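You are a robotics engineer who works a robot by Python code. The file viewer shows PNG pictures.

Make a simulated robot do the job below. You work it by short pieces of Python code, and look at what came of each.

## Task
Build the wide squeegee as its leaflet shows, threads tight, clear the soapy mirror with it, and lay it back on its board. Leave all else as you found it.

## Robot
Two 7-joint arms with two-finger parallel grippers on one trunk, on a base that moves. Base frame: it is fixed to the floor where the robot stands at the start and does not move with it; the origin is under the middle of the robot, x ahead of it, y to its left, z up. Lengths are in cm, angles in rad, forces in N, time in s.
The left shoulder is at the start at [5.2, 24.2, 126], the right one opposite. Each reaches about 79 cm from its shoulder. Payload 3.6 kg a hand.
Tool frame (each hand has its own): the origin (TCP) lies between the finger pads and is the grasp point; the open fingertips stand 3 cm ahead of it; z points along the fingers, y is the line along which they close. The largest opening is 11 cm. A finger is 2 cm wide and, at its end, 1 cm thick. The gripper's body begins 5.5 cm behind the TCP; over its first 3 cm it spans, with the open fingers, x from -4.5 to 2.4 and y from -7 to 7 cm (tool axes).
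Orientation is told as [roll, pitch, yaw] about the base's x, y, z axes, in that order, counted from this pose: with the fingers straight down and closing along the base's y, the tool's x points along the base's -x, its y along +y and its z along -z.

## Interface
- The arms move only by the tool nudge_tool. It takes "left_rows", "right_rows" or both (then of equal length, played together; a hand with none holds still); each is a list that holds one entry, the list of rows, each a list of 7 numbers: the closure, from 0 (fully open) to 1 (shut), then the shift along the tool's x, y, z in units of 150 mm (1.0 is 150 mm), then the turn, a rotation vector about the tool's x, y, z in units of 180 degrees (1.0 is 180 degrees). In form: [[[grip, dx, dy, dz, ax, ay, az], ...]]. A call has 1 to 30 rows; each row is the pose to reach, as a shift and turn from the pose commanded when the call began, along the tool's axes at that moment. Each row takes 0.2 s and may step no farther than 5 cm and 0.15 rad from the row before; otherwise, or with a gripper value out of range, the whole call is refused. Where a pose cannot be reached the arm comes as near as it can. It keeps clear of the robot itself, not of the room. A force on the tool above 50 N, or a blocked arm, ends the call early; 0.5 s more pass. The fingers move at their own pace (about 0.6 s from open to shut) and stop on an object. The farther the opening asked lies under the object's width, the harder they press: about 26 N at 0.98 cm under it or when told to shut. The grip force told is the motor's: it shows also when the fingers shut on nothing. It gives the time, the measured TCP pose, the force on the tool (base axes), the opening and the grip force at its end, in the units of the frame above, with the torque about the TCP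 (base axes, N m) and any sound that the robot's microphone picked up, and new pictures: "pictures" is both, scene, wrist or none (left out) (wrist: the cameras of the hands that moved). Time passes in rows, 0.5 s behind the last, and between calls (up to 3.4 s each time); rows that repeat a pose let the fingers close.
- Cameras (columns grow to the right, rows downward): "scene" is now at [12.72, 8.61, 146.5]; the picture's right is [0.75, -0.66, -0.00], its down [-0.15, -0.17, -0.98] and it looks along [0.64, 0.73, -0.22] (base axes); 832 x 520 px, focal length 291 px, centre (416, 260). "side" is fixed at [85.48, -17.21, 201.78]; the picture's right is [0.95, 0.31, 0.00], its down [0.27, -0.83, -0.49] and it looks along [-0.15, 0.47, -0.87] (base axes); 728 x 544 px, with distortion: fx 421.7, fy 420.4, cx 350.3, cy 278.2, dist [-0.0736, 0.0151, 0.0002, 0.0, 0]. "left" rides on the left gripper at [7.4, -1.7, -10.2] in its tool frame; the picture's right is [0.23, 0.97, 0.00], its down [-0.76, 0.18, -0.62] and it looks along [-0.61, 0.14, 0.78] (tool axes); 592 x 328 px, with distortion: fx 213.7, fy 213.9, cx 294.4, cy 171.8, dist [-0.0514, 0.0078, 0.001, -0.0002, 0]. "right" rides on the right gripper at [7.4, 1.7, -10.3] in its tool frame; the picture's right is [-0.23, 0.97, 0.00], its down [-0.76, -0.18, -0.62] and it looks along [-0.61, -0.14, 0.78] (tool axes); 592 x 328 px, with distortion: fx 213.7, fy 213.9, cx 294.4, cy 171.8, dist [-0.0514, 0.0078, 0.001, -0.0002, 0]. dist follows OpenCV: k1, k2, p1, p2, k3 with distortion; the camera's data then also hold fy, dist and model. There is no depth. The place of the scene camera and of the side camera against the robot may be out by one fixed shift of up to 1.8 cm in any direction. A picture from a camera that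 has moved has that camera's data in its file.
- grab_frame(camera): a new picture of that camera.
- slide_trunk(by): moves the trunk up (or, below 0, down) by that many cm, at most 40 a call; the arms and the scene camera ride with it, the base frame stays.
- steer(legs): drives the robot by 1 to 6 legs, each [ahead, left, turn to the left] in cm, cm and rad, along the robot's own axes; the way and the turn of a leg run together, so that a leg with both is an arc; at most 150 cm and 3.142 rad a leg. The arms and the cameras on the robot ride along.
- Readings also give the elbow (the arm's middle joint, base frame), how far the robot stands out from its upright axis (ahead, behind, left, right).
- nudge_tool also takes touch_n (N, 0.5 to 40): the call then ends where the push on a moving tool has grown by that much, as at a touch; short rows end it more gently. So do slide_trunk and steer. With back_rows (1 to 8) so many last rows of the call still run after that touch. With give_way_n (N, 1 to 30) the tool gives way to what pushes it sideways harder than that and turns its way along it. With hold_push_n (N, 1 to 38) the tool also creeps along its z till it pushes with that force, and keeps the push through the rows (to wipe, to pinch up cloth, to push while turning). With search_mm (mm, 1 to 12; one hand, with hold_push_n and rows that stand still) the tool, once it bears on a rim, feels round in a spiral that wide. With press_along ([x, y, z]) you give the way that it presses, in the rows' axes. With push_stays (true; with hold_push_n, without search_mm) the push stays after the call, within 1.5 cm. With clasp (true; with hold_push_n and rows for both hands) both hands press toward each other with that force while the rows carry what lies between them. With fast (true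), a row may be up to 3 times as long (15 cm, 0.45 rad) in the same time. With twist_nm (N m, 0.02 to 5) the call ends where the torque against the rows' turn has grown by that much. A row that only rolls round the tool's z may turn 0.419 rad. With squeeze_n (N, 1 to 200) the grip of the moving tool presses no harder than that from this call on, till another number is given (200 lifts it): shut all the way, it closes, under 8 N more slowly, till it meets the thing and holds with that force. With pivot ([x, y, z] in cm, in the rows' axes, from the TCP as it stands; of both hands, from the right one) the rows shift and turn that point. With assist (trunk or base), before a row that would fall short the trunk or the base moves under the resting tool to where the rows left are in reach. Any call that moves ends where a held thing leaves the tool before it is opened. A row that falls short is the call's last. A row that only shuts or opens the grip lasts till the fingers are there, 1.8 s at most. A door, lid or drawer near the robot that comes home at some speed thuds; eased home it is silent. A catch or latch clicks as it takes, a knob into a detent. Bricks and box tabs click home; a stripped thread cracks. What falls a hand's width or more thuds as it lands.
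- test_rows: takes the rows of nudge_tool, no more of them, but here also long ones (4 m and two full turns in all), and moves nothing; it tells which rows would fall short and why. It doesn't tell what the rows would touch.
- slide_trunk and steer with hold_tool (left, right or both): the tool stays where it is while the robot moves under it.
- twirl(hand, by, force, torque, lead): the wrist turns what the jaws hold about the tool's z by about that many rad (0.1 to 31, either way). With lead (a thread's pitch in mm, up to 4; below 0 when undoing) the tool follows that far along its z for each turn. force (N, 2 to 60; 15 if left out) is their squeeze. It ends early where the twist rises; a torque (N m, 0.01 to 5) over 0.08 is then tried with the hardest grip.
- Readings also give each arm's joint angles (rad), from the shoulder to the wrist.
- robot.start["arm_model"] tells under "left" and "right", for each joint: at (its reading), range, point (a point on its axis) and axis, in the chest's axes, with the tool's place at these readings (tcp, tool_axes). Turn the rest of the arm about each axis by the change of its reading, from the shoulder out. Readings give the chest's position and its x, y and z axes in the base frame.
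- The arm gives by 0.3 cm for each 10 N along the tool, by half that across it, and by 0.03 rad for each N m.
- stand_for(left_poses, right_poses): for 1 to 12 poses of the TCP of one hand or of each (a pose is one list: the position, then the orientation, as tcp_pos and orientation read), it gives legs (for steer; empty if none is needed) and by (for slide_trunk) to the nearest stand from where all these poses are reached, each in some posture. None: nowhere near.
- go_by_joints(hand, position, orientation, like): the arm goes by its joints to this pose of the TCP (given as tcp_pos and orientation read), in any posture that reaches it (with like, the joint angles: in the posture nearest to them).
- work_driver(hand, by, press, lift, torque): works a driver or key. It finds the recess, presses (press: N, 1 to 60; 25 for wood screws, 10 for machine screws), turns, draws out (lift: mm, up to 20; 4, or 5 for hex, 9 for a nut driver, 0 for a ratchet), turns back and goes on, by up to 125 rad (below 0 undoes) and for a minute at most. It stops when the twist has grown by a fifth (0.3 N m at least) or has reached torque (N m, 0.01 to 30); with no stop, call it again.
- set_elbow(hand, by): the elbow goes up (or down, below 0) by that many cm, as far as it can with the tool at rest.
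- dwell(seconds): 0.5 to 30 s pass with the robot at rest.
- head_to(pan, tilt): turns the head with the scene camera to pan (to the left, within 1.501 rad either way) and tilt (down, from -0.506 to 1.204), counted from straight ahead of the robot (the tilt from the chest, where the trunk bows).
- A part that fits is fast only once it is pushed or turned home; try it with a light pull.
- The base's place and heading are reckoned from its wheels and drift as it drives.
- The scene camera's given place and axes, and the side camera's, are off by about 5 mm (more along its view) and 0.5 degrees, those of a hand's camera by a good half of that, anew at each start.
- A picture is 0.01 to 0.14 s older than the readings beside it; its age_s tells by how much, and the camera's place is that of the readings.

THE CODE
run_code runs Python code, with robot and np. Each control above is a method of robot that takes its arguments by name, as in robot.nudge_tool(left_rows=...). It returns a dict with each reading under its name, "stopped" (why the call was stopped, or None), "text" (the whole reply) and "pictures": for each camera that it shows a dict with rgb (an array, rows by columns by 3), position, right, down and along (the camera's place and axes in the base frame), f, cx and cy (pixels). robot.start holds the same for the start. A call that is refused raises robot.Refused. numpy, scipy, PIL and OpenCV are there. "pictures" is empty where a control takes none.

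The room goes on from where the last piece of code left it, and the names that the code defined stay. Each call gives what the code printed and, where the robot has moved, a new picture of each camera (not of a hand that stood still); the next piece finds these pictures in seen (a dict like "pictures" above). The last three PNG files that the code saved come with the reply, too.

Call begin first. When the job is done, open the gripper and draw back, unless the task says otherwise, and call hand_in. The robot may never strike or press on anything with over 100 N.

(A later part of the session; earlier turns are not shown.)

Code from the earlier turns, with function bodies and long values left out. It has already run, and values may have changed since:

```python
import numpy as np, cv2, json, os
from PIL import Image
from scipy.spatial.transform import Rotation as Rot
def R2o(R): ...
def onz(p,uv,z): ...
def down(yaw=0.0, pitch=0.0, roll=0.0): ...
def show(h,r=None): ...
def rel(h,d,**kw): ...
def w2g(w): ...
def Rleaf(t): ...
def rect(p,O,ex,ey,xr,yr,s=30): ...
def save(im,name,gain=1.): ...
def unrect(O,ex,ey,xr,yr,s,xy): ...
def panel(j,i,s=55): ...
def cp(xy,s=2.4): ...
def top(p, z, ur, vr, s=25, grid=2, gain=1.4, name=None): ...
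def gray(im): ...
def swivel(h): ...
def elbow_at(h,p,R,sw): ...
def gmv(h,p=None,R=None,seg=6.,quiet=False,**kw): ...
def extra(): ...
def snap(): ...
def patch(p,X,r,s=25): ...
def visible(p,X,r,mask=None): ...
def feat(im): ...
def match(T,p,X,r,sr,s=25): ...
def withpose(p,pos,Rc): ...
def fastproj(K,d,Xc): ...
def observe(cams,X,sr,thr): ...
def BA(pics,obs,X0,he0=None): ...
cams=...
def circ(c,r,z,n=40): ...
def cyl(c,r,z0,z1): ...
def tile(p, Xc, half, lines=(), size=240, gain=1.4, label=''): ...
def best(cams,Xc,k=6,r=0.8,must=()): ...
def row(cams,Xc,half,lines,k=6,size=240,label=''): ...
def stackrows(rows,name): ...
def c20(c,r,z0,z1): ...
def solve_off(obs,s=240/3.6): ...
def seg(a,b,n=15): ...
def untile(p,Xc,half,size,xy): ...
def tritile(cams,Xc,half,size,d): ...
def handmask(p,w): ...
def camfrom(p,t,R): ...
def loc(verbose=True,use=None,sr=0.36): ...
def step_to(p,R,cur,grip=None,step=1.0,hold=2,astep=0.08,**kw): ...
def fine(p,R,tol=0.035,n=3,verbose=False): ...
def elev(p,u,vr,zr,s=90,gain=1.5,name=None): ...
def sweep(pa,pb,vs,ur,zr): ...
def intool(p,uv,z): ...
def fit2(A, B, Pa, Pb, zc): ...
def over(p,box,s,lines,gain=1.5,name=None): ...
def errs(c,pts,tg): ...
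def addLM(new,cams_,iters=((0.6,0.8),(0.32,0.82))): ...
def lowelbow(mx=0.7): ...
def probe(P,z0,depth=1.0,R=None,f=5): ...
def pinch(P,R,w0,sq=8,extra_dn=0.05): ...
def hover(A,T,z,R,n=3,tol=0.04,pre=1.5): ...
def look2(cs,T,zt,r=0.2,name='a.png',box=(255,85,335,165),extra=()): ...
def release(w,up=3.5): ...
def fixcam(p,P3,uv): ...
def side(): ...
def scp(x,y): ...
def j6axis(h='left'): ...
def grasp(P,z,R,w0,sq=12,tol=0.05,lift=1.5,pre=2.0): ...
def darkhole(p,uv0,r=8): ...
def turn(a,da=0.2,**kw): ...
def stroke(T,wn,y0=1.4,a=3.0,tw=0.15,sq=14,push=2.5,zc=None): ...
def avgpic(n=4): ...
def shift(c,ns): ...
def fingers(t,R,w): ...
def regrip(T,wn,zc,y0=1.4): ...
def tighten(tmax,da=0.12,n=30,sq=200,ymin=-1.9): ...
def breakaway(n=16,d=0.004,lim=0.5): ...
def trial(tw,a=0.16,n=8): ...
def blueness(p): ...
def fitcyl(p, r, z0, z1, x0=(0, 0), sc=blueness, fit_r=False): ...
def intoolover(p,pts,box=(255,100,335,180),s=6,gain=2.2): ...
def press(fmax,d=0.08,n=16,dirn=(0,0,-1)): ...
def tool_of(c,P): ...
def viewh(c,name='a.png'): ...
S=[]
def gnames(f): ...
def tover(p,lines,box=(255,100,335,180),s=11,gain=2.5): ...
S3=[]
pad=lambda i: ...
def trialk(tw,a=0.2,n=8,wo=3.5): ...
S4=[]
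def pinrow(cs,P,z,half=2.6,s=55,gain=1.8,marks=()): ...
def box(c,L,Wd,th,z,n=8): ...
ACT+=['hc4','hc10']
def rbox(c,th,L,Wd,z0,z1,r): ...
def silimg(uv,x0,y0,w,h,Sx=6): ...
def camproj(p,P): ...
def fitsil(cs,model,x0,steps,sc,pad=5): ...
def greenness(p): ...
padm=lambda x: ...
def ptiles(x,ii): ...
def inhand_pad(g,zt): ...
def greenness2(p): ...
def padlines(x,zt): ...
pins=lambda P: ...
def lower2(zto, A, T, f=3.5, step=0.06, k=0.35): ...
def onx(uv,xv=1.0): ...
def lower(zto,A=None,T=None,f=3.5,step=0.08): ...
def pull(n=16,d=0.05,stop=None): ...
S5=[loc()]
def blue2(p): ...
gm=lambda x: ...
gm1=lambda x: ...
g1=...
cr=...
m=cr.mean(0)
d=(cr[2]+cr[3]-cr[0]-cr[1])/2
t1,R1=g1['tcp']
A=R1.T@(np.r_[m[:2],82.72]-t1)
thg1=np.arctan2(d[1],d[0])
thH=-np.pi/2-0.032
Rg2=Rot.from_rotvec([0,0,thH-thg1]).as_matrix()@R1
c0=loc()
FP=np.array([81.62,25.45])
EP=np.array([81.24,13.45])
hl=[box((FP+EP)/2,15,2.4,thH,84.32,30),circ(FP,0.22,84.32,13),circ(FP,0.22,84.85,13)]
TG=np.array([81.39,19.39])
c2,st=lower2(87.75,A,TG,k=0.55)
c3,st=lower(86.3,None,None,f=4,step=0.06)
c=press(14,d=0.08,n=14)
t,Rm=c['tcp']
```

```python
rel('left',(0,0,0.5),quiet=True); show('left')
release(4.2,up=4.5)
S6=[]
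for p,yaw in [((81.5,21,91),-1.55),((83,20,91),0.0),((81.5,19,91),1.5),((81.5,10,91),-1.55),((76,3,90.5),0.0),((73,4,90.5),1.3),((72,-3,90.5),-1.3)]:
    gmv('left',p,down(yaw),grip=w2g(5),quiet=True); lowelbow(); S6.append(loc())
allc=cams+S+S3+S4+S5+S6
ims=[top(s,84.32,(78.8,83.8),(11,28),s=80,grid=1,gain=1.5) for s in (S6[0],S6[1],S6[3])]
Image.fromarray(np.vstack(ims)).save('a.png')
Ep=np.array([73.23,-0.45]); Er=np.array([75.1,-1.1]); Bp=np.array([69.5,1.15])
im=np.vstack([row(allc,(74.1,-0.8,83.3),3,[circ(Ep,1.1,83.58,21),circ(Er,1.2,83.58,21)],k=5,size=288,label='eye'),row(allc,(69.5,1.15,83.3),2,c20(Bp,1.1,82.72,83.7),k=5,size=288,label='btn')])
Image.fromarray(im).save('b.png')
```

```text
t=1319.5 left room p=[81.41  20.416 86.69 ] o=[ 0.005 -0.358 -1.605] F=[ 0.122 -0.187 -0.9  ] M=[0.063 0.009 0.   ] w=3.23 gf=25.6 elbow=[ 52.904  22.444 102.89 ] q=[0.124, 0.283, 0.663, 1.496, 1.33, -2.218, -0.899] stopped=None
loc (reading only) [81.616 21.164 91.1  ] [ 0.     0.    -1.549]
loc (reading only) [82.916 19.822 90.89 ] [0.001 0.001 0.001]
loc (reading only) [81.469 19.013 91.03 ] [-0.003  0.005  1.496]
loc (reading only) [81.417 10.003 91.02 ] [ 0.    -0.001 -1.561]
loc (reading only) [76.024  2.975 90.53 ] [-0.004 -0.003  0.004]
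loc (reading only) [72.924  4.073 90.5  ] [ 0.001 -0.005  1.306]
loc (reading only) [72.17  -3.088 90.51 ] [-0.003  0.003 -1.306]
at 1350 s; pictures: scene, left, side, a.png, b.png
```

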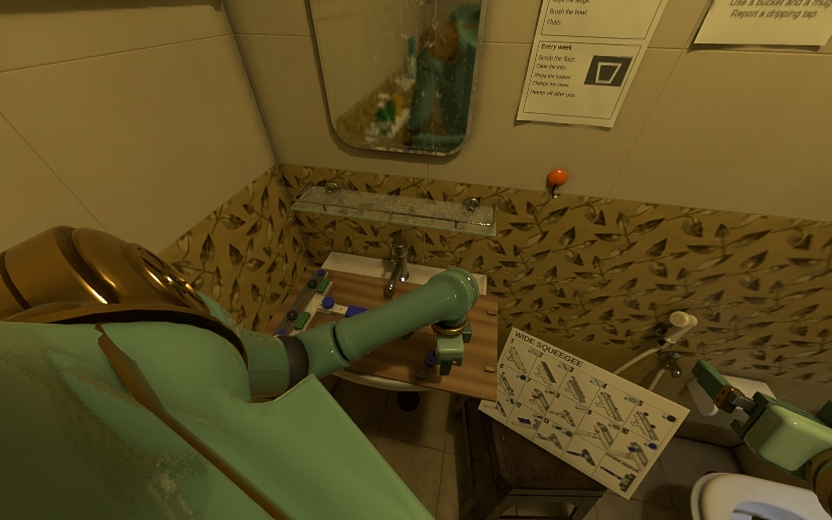

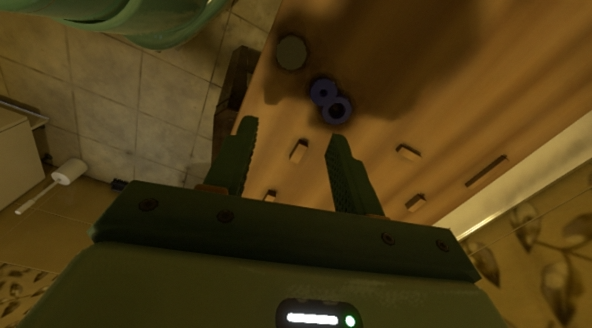

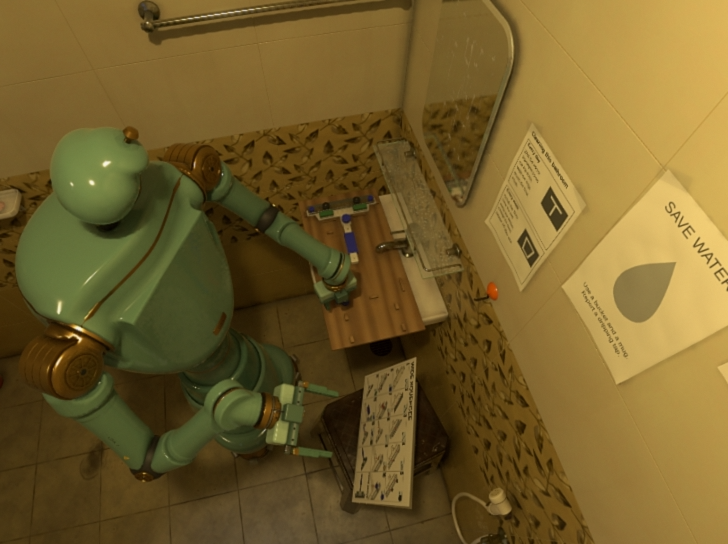

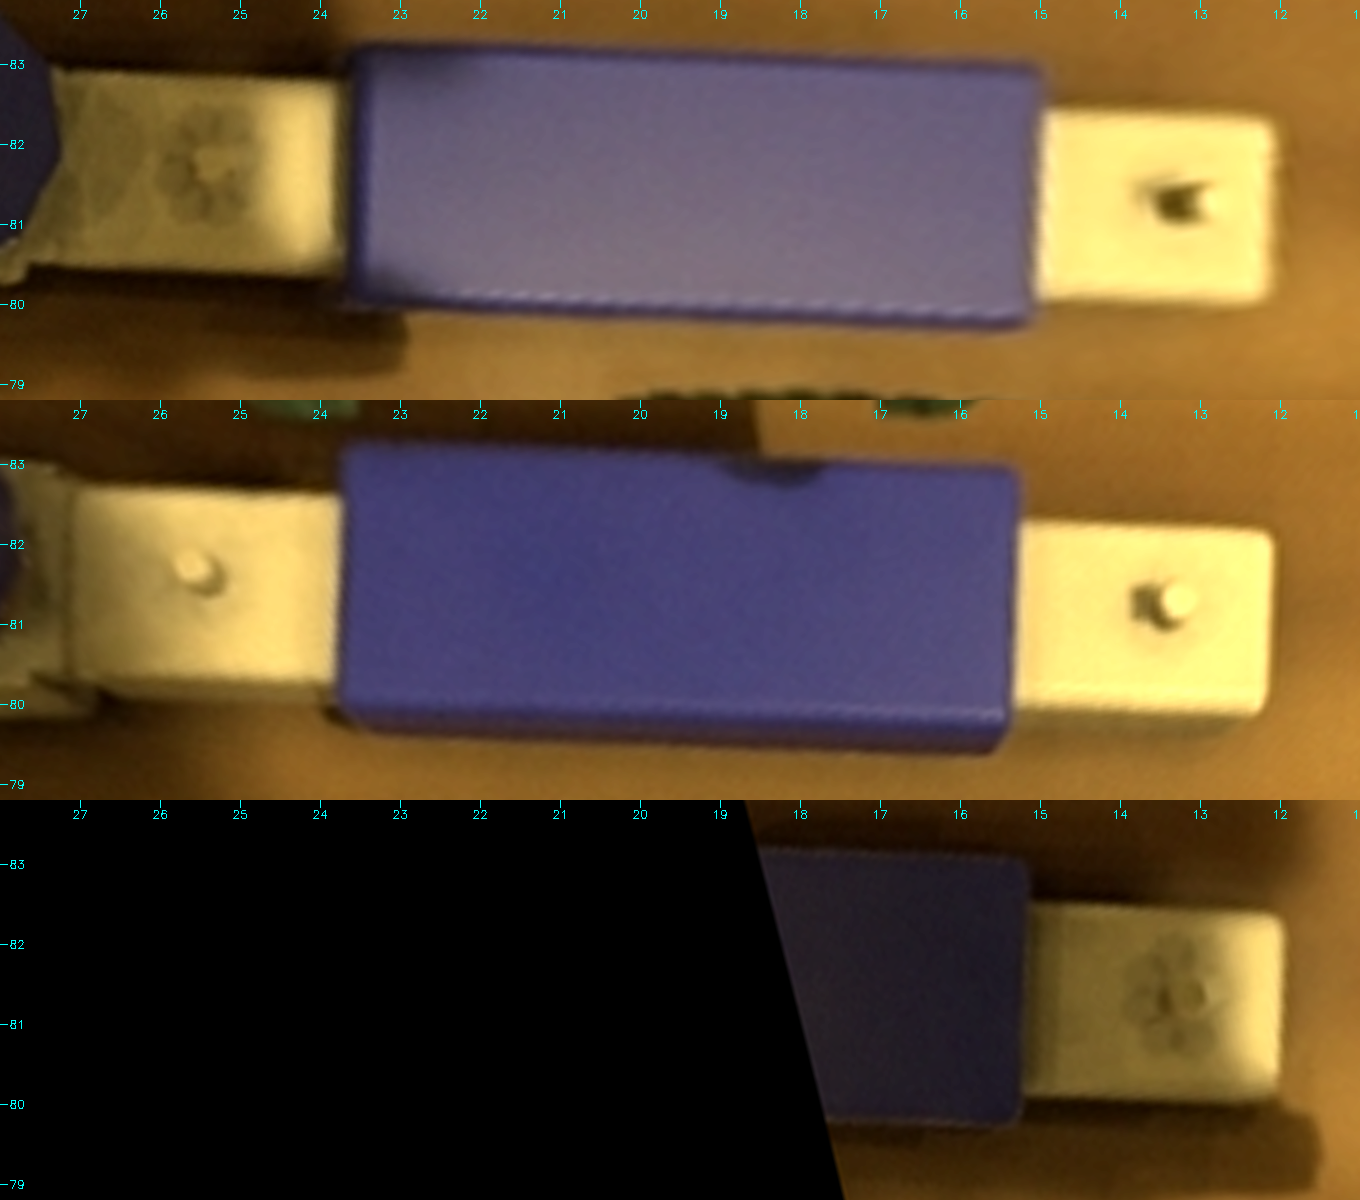

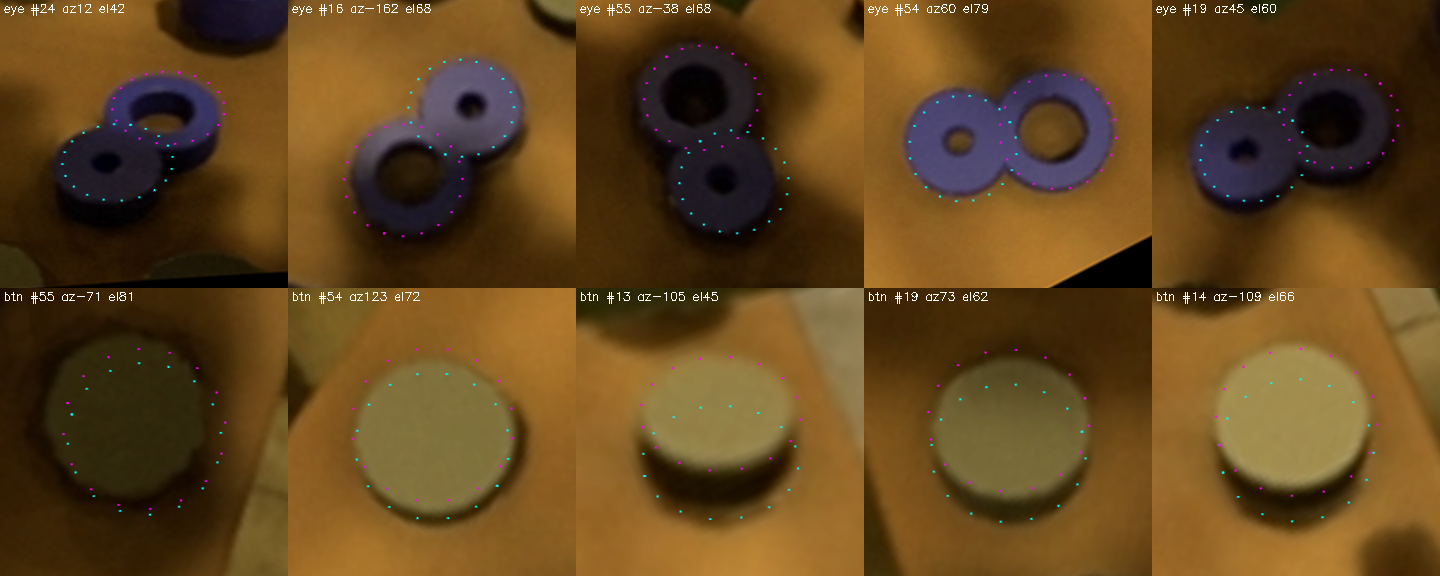

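```python
if 'eye' in ACT: ACT.remove('eye')
Re=down(-0.32); Ep=np.array([73.15,-0.42])
gmv('left',(Ep[0],Ep[1],90),Re,grip=w2g(3.4),quiet=True); lowelbow()
g0,g1,g2=grasp(Ep,86.15,Re,3.4,sq=20,lift=1.5,pre=2.0)
```

```text
fine [73.129 -0.324 88.07 ] [-0.006  0.001 -0.316] err [ 0.021 -0.096  0.08 ] [ 0.005 -0.003 -0.004]
fine [73.129 -0.463 86.08 ] [ 0.007  0.001 -0.325] err [0.021 0.043 0.07 ] [-0.007  0.001  0.005]
t=1358.4 left room p=[73.13 -0.44 86.04] o=[ 0.007  0.003 -0.325] F=[ 0.259 -0.152  0.7  ] M=[-0.021  0.024  0.01 ] w=2.09 gf=17.6 elbow=[ 52.814  20.214 102.39 ] q=[0.145, 0.3, -0.265, 1.758, 1.093, -2.203, 1.285] stopped=None
loc (reading only) [73.13 -0.44 86.04] [ 0.007  0.003 -0.325]
t=1359.7 left room p=[73.126 -0.507 87.69 ] o=[ 0.007  0.001 -0.325] F=[-1.303 -0.048  0.7  ] M=[ 0.017 -0.01   0.02 ] w=2.09 gf=18.1 elbow=[ 52.885  19.998 102.34 ] q=[0.15, 0.293, -0.246, 1.803, 1.15, -2.297, 1.34] stopped=None
loc (reading only) [73.126 -0.507 87.69 ] [ 0.007  0.001 -0.325]
at 1360 s; pictures: scene, left, side, a.png
```

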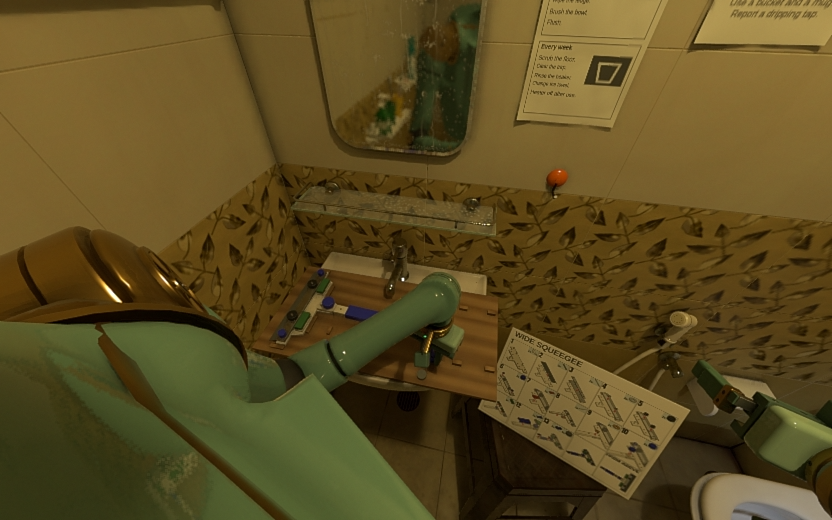

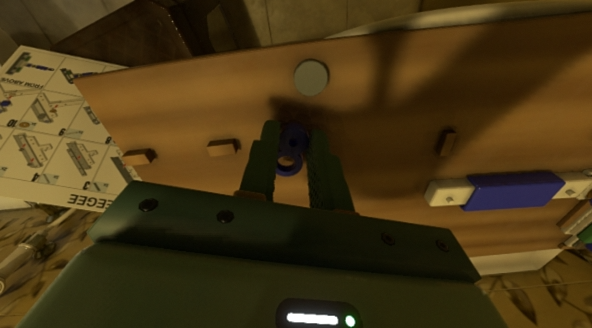

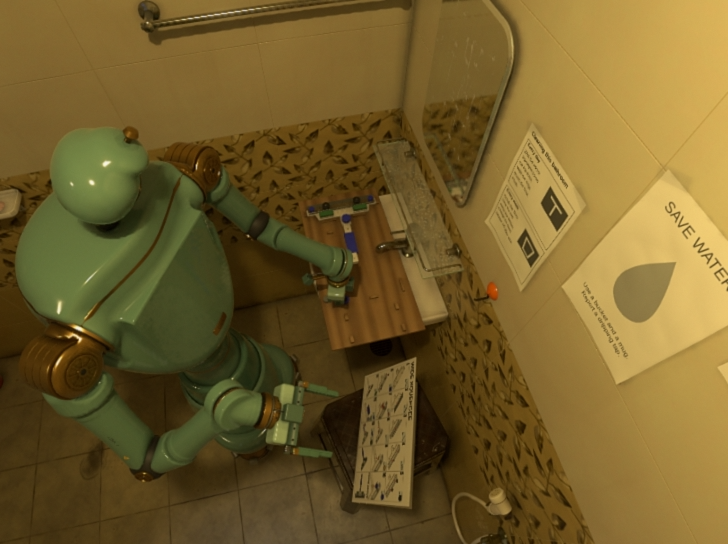

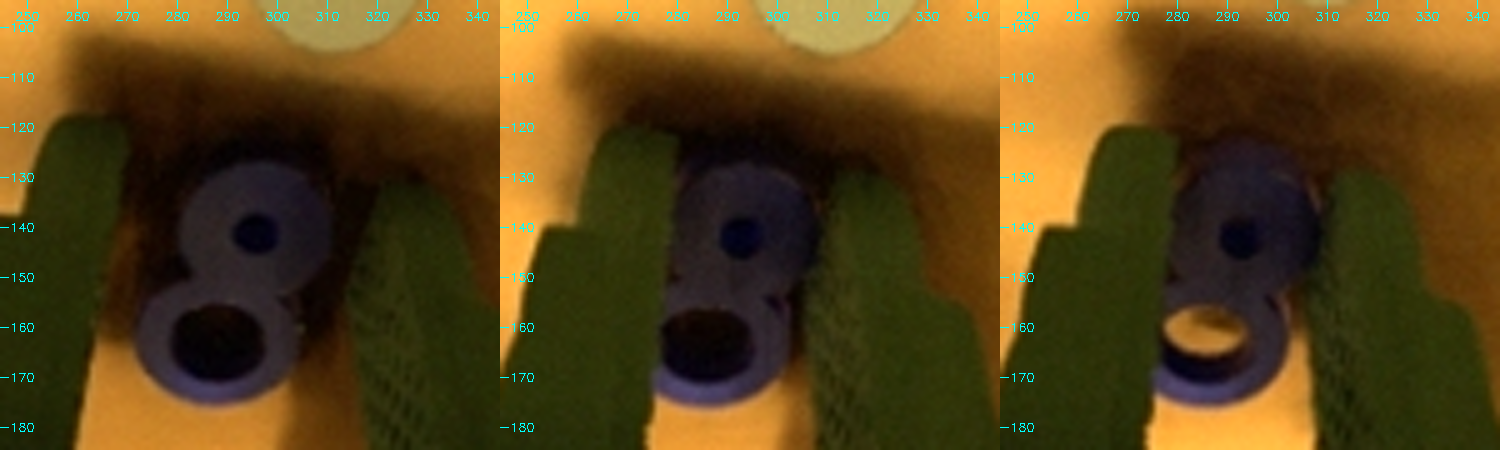

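```python
A=intool(g2,(292.3,141.8),2.49); B=intool(g2,(285.2,163.3),2.6); print(A,B); A[2]=3.3
dq=down(0)@(B-A); psi=(-np.pi/2-0.032)-np.arctan2(dq[1],dq[0]); print(psi); Re2=down(psi)
rel('left',(0,0,3),quiet=True)
S7=[]
for p in [(80,7,90.5),(83,9,89.5),(79,10,89.3),(81.3,10.5,89.2)]:
    gmv('left',p,Re2,quiet=True,step=1.2); lowelbow(); S7.append(loc())
addLM({'gA':(82.9,15.35,84.65,0.55),'gB':(79.8,15.45,84.65,0.55),'gC':(83.1,23.6,84.65,0.55),'gD':(80.0,23.75,84.65,0.55),'eA':(82.3,12.1,84.3,0.5),'eB':(80.0,12.2,84.3,0.5)},S7+S6[:4]); print(ACT)
ims=[top(s,84.85,(78.8,83.8),(11,17),s=70,grid=1,gain=2.0) for s in (S7[1],S7[2],S7[3])]
Image.fromarray(np.hstack(ims)).save('a.png')
```

```text
[-0.036 -0.015  2.49 ] [-2.021 -0.11   2.6  ]
-1.5548056846690061
loc (reading only) [79.854  7.06  90.32 ] [-0.002 -0.004 -1.548]
loc (reading only) [83.124  8.98  89.58 ] [-0.003 -0.003 -1.558]
loc (reading only) [79.053  9.905 89.23 ] [-0.002  0.005 -1.557]
loc (reading only) [81.248 10.566 89.3  ] [-0.001 -0.004 -1.549]
gA [82.97 15.49 84.81] 4 0.07 False | gB [79.76 15.32 84.68] 5 0.045000000000000005 True | gC [83.1  23.6  84.65] 1 None False | gD [80.   23.75 84.65] 2 None False | eA [82.47 12.15 84.24] 8 0.08499999999999999 False | eB [80.16 12.12 84.24] 6 0.08 False | ['st2', 'st3', 'st4', 'bk1', 'hc4', 'hc10', 'gB']
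at 1368 s; pictures: scene, left, side, a.png
```

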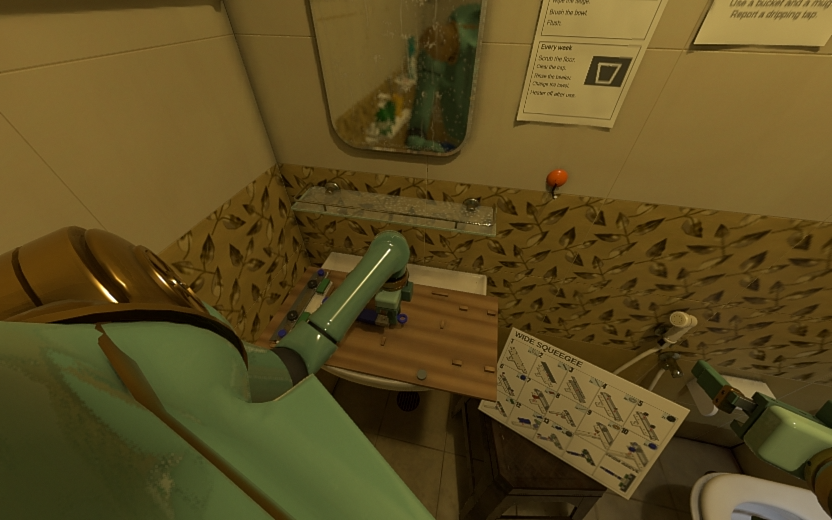

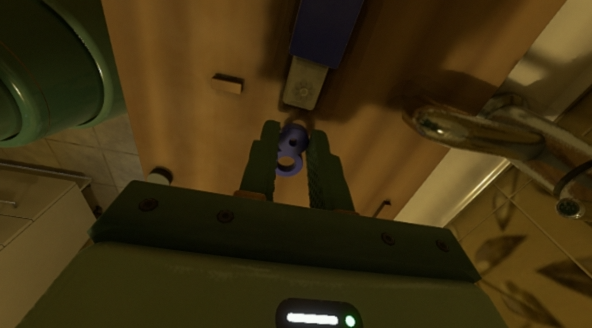

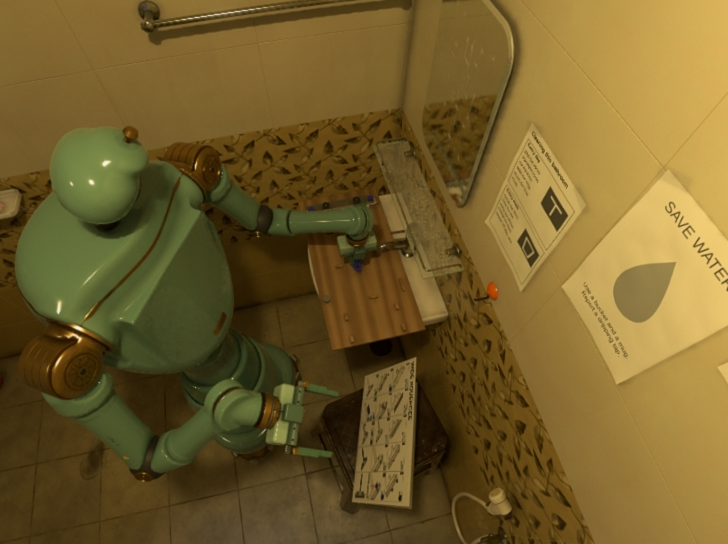

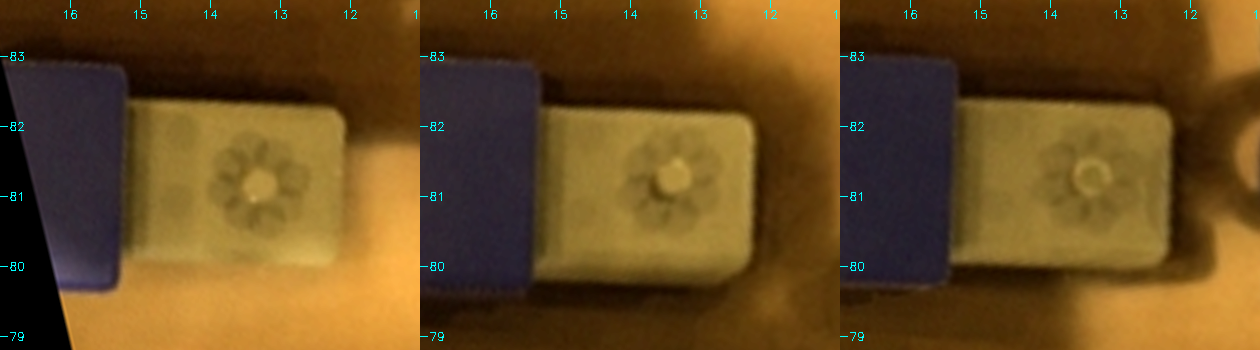

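```python
ACT.remove('gB'); EP=np.array([81.25,13.38])
c1,c=hover(A,EP,88.5,Re2,pre=1.0); show('left')
ims=[top(s,84.85,(78.8,83.8),(11,17),s=70,grid=1,gain=2.0) for s in (S7[3],c1,c)]
for im in ims: cv2.circle(im,(int((17-EP[1])*70),int((83.8-EP[0])*70)),16,(0,255,255),1)
Image.fromarray(np.hstack(ims)).save('a.png')
```

```text
hover [81.279 13.388 88.6  ] [ 0.     0.007 -1.558] err [-0.014  0.006]
t=1369.9 left room p=[81.279 13.388 88.6  ] o=[ 0.     0.007 -1.558] F=[ 0.318  0.741 -0.9  ] M=[-0.019 -0.012  0.   ] w=2.09 gf=17.4 elbow=[ 54.164  22.181 103.21 ] q=[0.141, 0.333, 0.209, 1.67, 1.145, -2.293, -0.374] stopped=None
at 1370 s; pictures: scene, left, side, a.png
```

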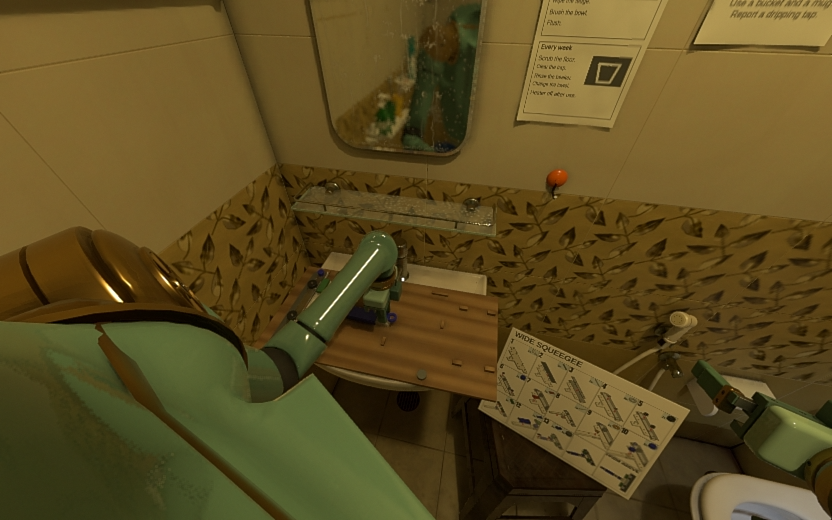

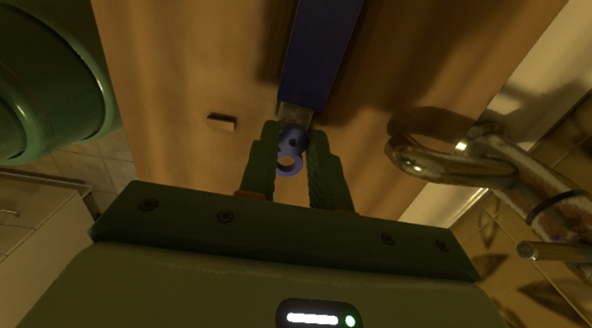

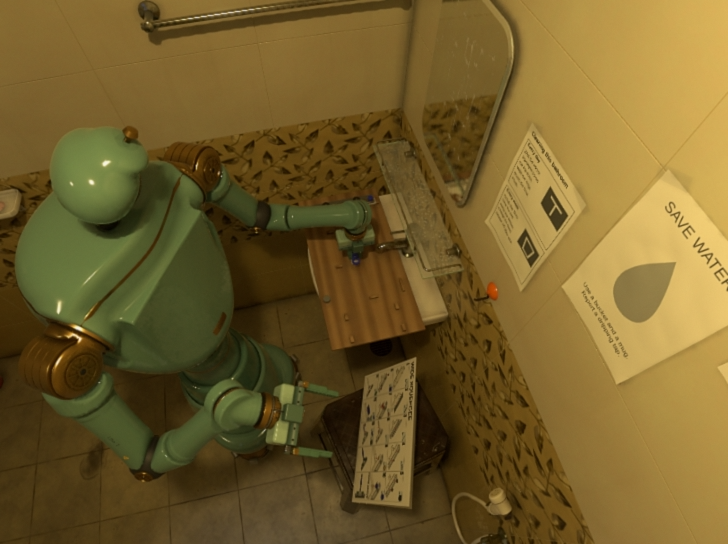

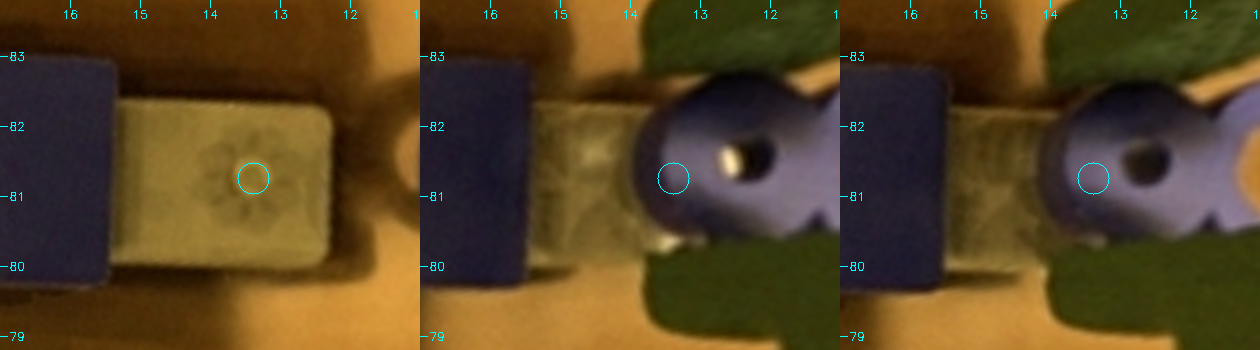

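```python
EP2=np.array([81.20,13.47])
c2,st=lower2(88.25,A,EP2,k=0.5)
c3=c2
if not st: c3,st=lower2(87.5,A,EP2,f=4,k=0.2)
ims=[top(s,84.85,(78.8,83.8),(11,17),s=70,grid=1,gain=2.4) for s in (S7[3],c2,c3)]
Image.fromarray(np.hstack(ims)).save('a.png')
```

```text
lower [81.344 13.419 88.25 ] F [0.095 0.756 0.4  ]  [-0.111  0.037] 
   err [-0.129  0.064]
lower [81.167 13.453 87.61 ] F [-0.797  0.815  1.   ]  [ 0.127 -0.013] 
   SOUND: heard: snap
   err [0.035 0.033]
at 1374 s; pictures: scene, left, side, a.png
```

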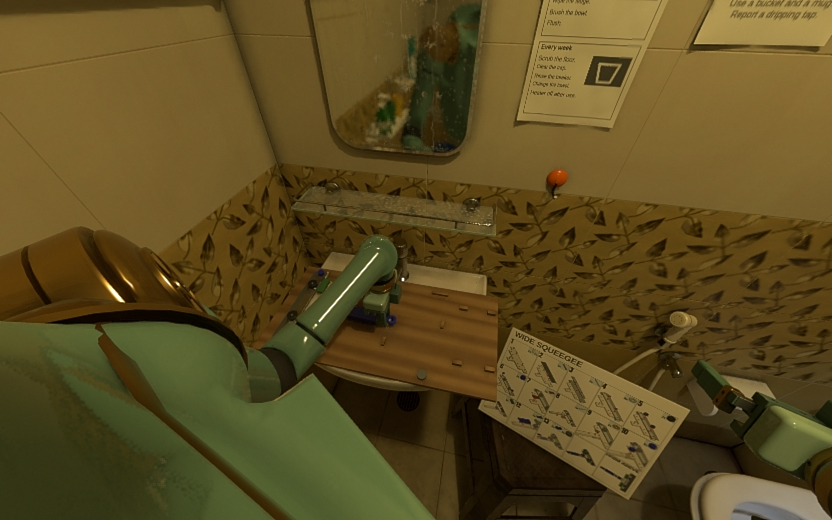

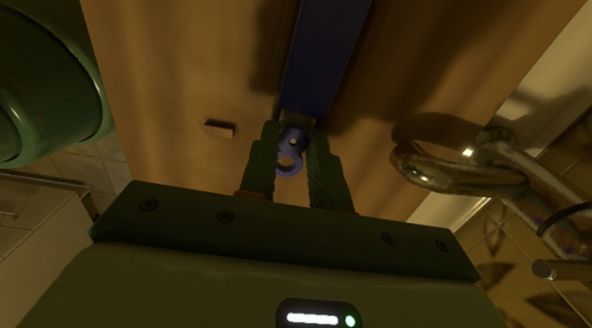

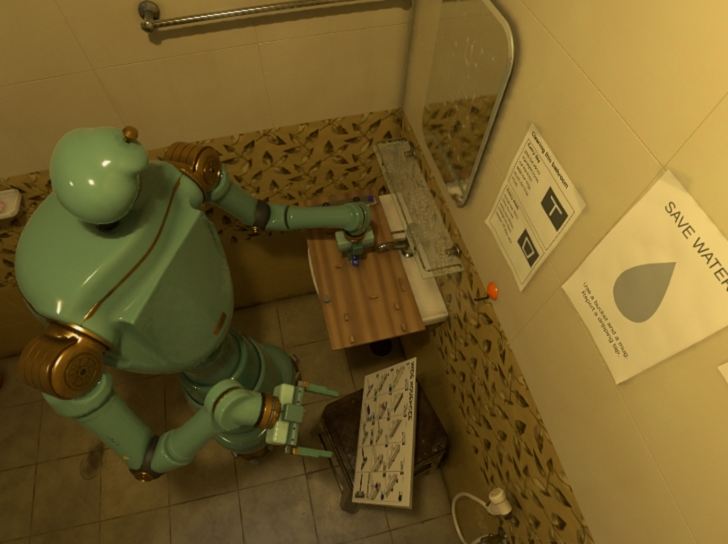

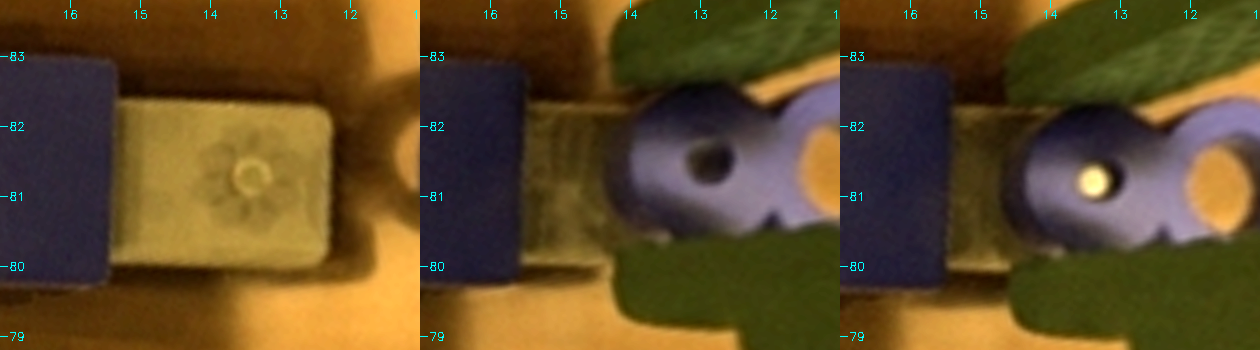

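```python
c=press(7,d=0.08,n=10)
rel('left',(0,0,0.22),quiet=True); show('left')
release(3.2,up=4)
Rn=down(-1.0); Bp=np.array([69.52,1.08])
gmv('left',(Bp[0],Bp[1],90),Rn,grip=w2g(3.4),quiet=True); lowelbow()
g0,g1,g2=grasp(Bp,86.15,Rn,3.4,sq=20,lift=1.5,pre=2.0)
```

```text
[(87.61, 2.6), (87.61, 5.2), (87.6, 7.8)]
t=1376.6 left room p=[81.148 13.441 87.61 ] o=[ 0.003  0.006 -1.558] F=[-1.827  0.839  2.9  ] M=[ 0.012 -0.019  0.02 ] w=2.09 gf=17.7 elbow=[ 54.157  22.267 103.32 ] q=[0.131, 0.339, 0.197, 1.648, 1.114, -2.234, -0.407] stopped=None
fine [69.373  1.02  88.18 ] [ 0.     0.    -1.004] err [ 0.147  0.06  -0.03 ] [0.    0.    0.004]
fine [69.471  1.148 86.14 ] [ 0.001  0.003 -0.996] err [ 0.049 -0.068  0.01 ] [-0.003 -0.001 -0.004]
t=1386.9 left room p=[69.605  1.139 86.2  ] o=[-0.001  0.004 -1.001] F=[ 0.253  0.431 -0.2  ] M=[ 0.007 -0.027 -0.01 ] w=2.1 gf=17.7 elbow=[ 45.232  15.639 100.89 ] q=[-0.016, 0.031, -0.023, 1.892, 0.871, -2.304, 0.393] stopped=None
loc (reading only) [69.605  1.139 86.2  ] [-0.001  0.004 -1.001]
t=1388.2 left room p=[69.517  1.225 87.68 ] o=[-0.001  0.002 -1.001] F=[ 0.044  0.669 -0.3  ] M=[-0.031  0.007  0.03 ] w=2.1 gf=17.5 elbow=[ 44.956  14.932 100.81 ] q=[-0.009, -0.007, 0.01, 1.941, 0.906, -2.405, 0.417] stopped=None
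loc (reading only) [69.517  1.225 87.68 ] [-0.001  0.002 -1.001]
at 1388 s; pictures: scene, left, side, a.png
```

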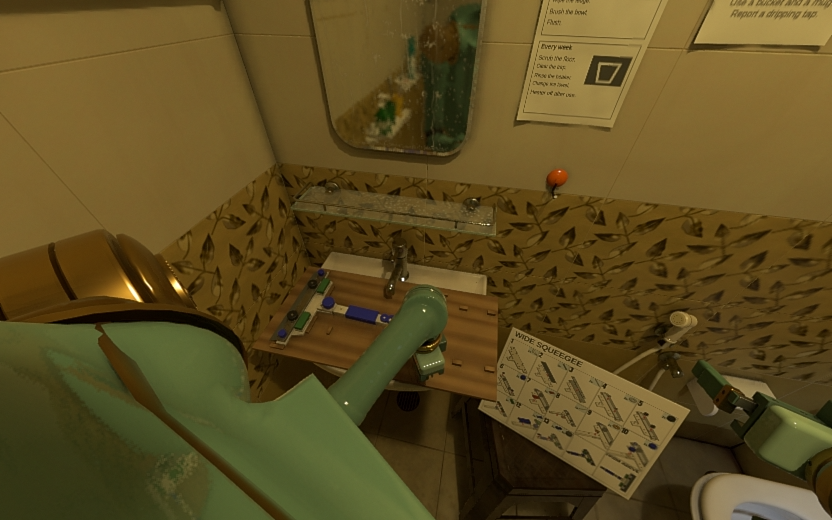

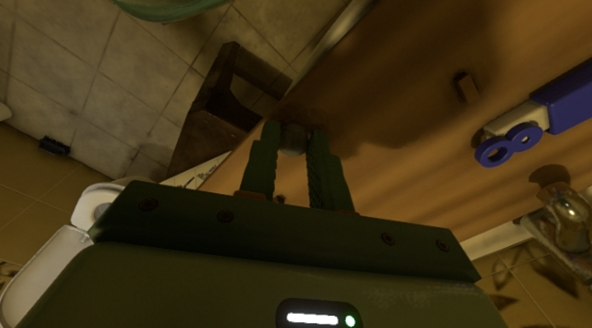

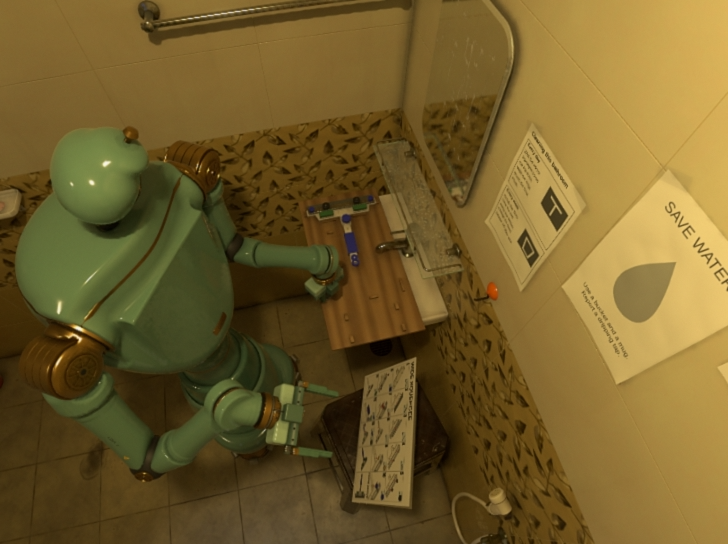

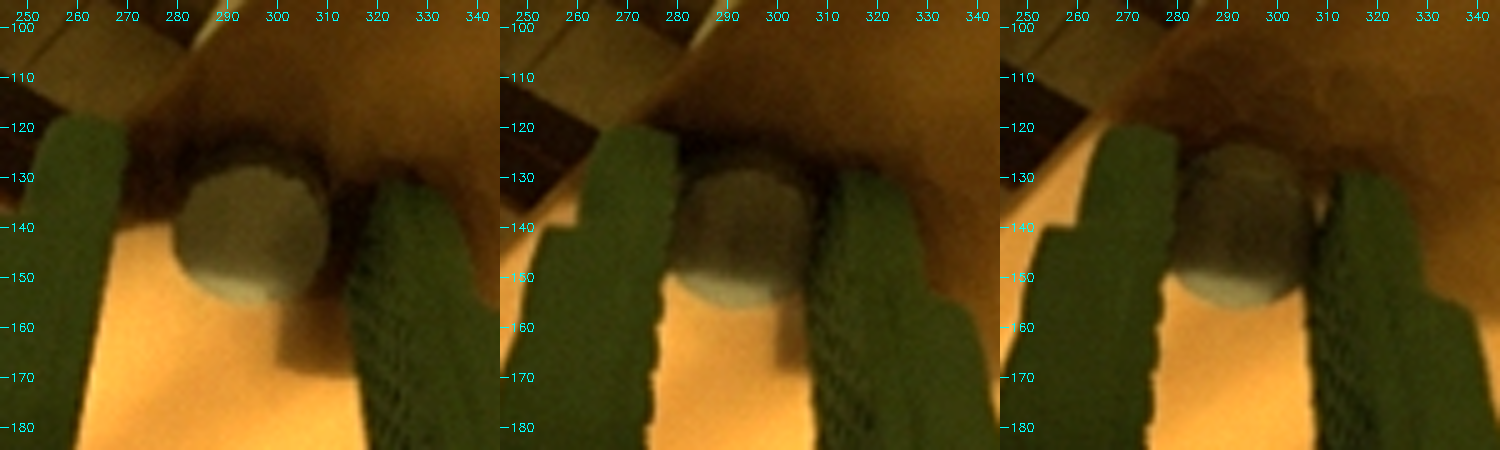

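```python
for z in (2.45,2.6,2.75): 
    a=intool(g2,(293.8,128.3),z); b=intool(g2,(290.5,156.2),z); print(z,(a+b)/2,np.linalg.norm(a-b))
print(intool(g2,(294.5,122.8),3.48))
Rn=down(-1.56)
rel('left',(0,0,3.5),quiet=True)
S8=[]
for p in [(79.5,20,91),(83,21.5,90),(81.6,22.3,89.6)]:
    gmv('left',p,Rn,quiet=True,step=1.5); lowelbow(); S8.append(loc())
ims=[top(s,84.85,(78.8,84.3),(22.5,28.5),s=70,grid=1,gain=2.0) for s in S8]
Image.fromarray(np.hstack(ims)).save('a.png')
Image.fromarray(tover(S8[2],[circ((-0.08,0.0),1.08,2.6,37),circ((-0.08,0.0),1.08,3.48,37)],box=(268,112,318,162),s=16)).save('b.png')
```

```text
2.45 [-0.1   -0.016  2.45 ] 2.2269688841998048
2.6 [-0.188  0.003  2.6  ] 2.2533156694225482
2.75 [-0.277  0.022  2.75 ] 2.2796624546452917
[ 0.914 -0.075  3.48 ]
loc (reading only) [79.589 19.999 90.92 ] [-0.003  0.    -1.558]
loc (reading only) [82.683 21.501 90.07 ] [ 0.002  0.004 -1.557]
loc [81.599 22.234 89.443] [ 0.007 -0.006 -1.566] corr [-0.15  0.02 -0.03] n 2 med 1.13
at 1397 s; pictures: scene, left, side, a.png, b.png
```

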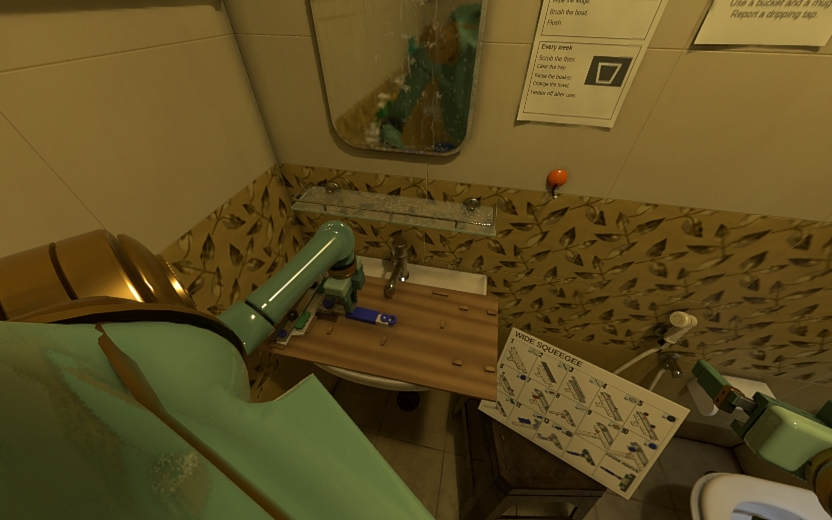

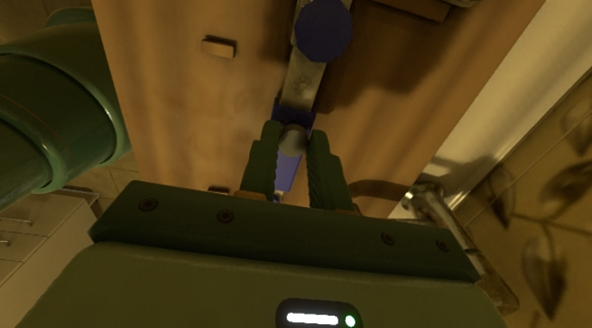

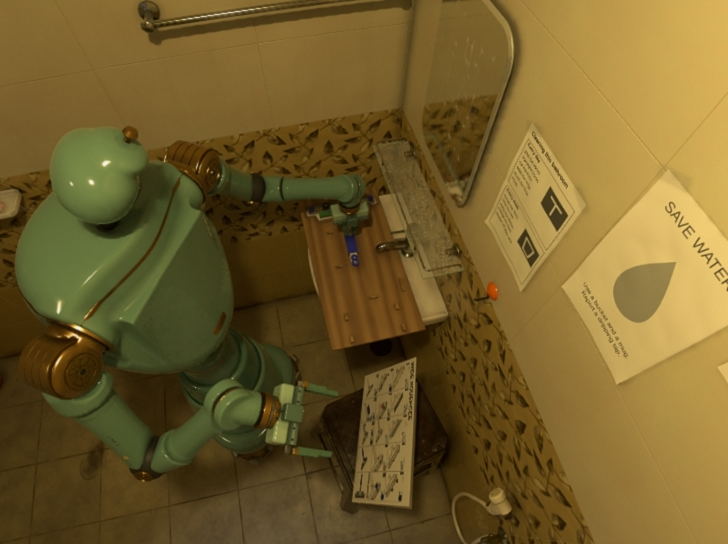

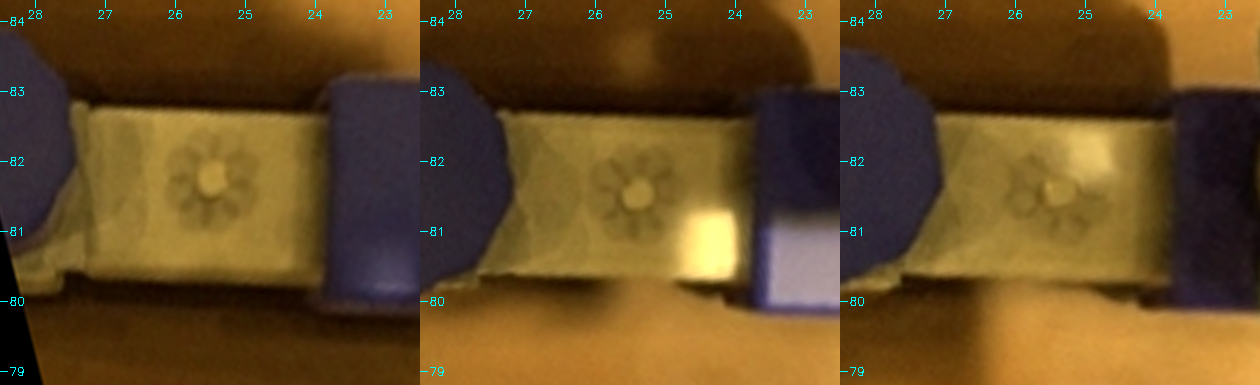

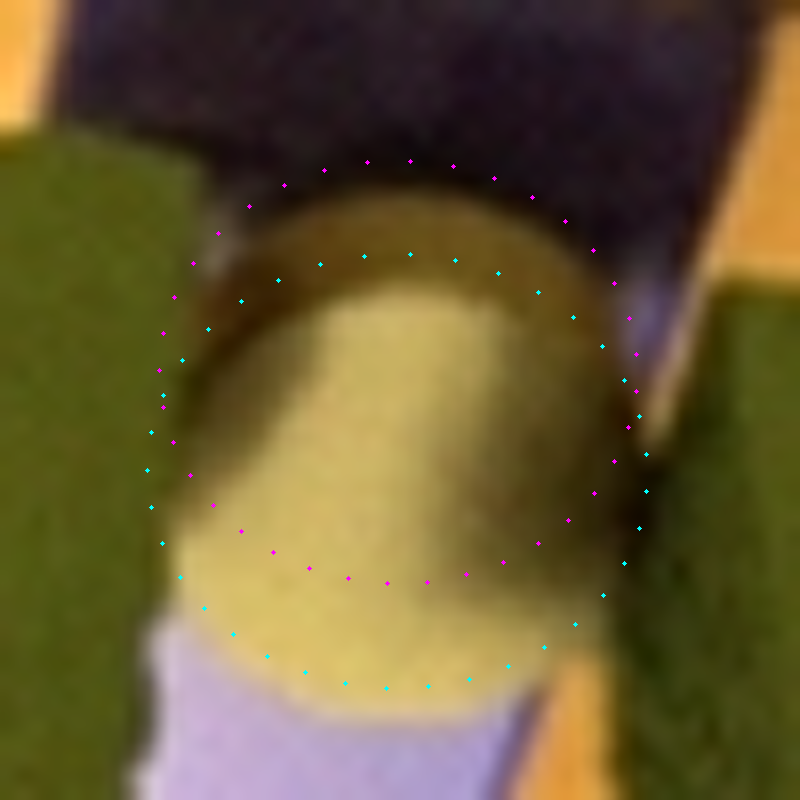

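```python
for a in ('hc4','hc10'):
    if a in ACT: ACT.remove(a)
A=np.array([-0.22,0.02,3.45]); FP=np.array([81.6,25.41])
c1,c=hover(A,FP,88.65,Rn,pre=1.0); show('left'); cc=loc()
ims=[top(s,84.32,(78.8,84.3),(23.5,33),s=50,grid=1,gain=2.0) for s in (S8[2],c1,cc)]
for im in ims: cv2.circle(im,(int((33-FP[1])*50),int((84.3-FP[0])*50)),12,(0,255,255),1)
ims2=[top(s,86.4,(78.8,84.3),(23.5,33),s=50,grid=1,gain=2.0) for s in (S8[2],c1,cc)]
Image.fromarray(np.vstack([np.hstack(ims),np.hstack(ims2)])).save('a.png')
```

```text
hover [81.682 25.59  88.617] [-0.009 -0.002 -1.559] err [-0.072  0.047]
t=1401.7 left room p=[81.809 25.548 88.6  ] o=[-0.009 -0.002 -1.559] F=[-0.208  0.238 -0.3  ] M=[ 0.031 -0.007  0.02 ] w=2.1 gf=17.8 elbow=[ 53.536  31.138 106.58 ] q=[-0.04, 0.599, 0.337, 1.592, 1.314, -2.089, -0.595] stopped=None
loc [81.686 25.593 88.619] [-0.009 -0.002 -1.559] corr [-0.12  0.05  0.02] n 2 med 0.14
at 1402 s; pictures: scene, left, side, a.png
```

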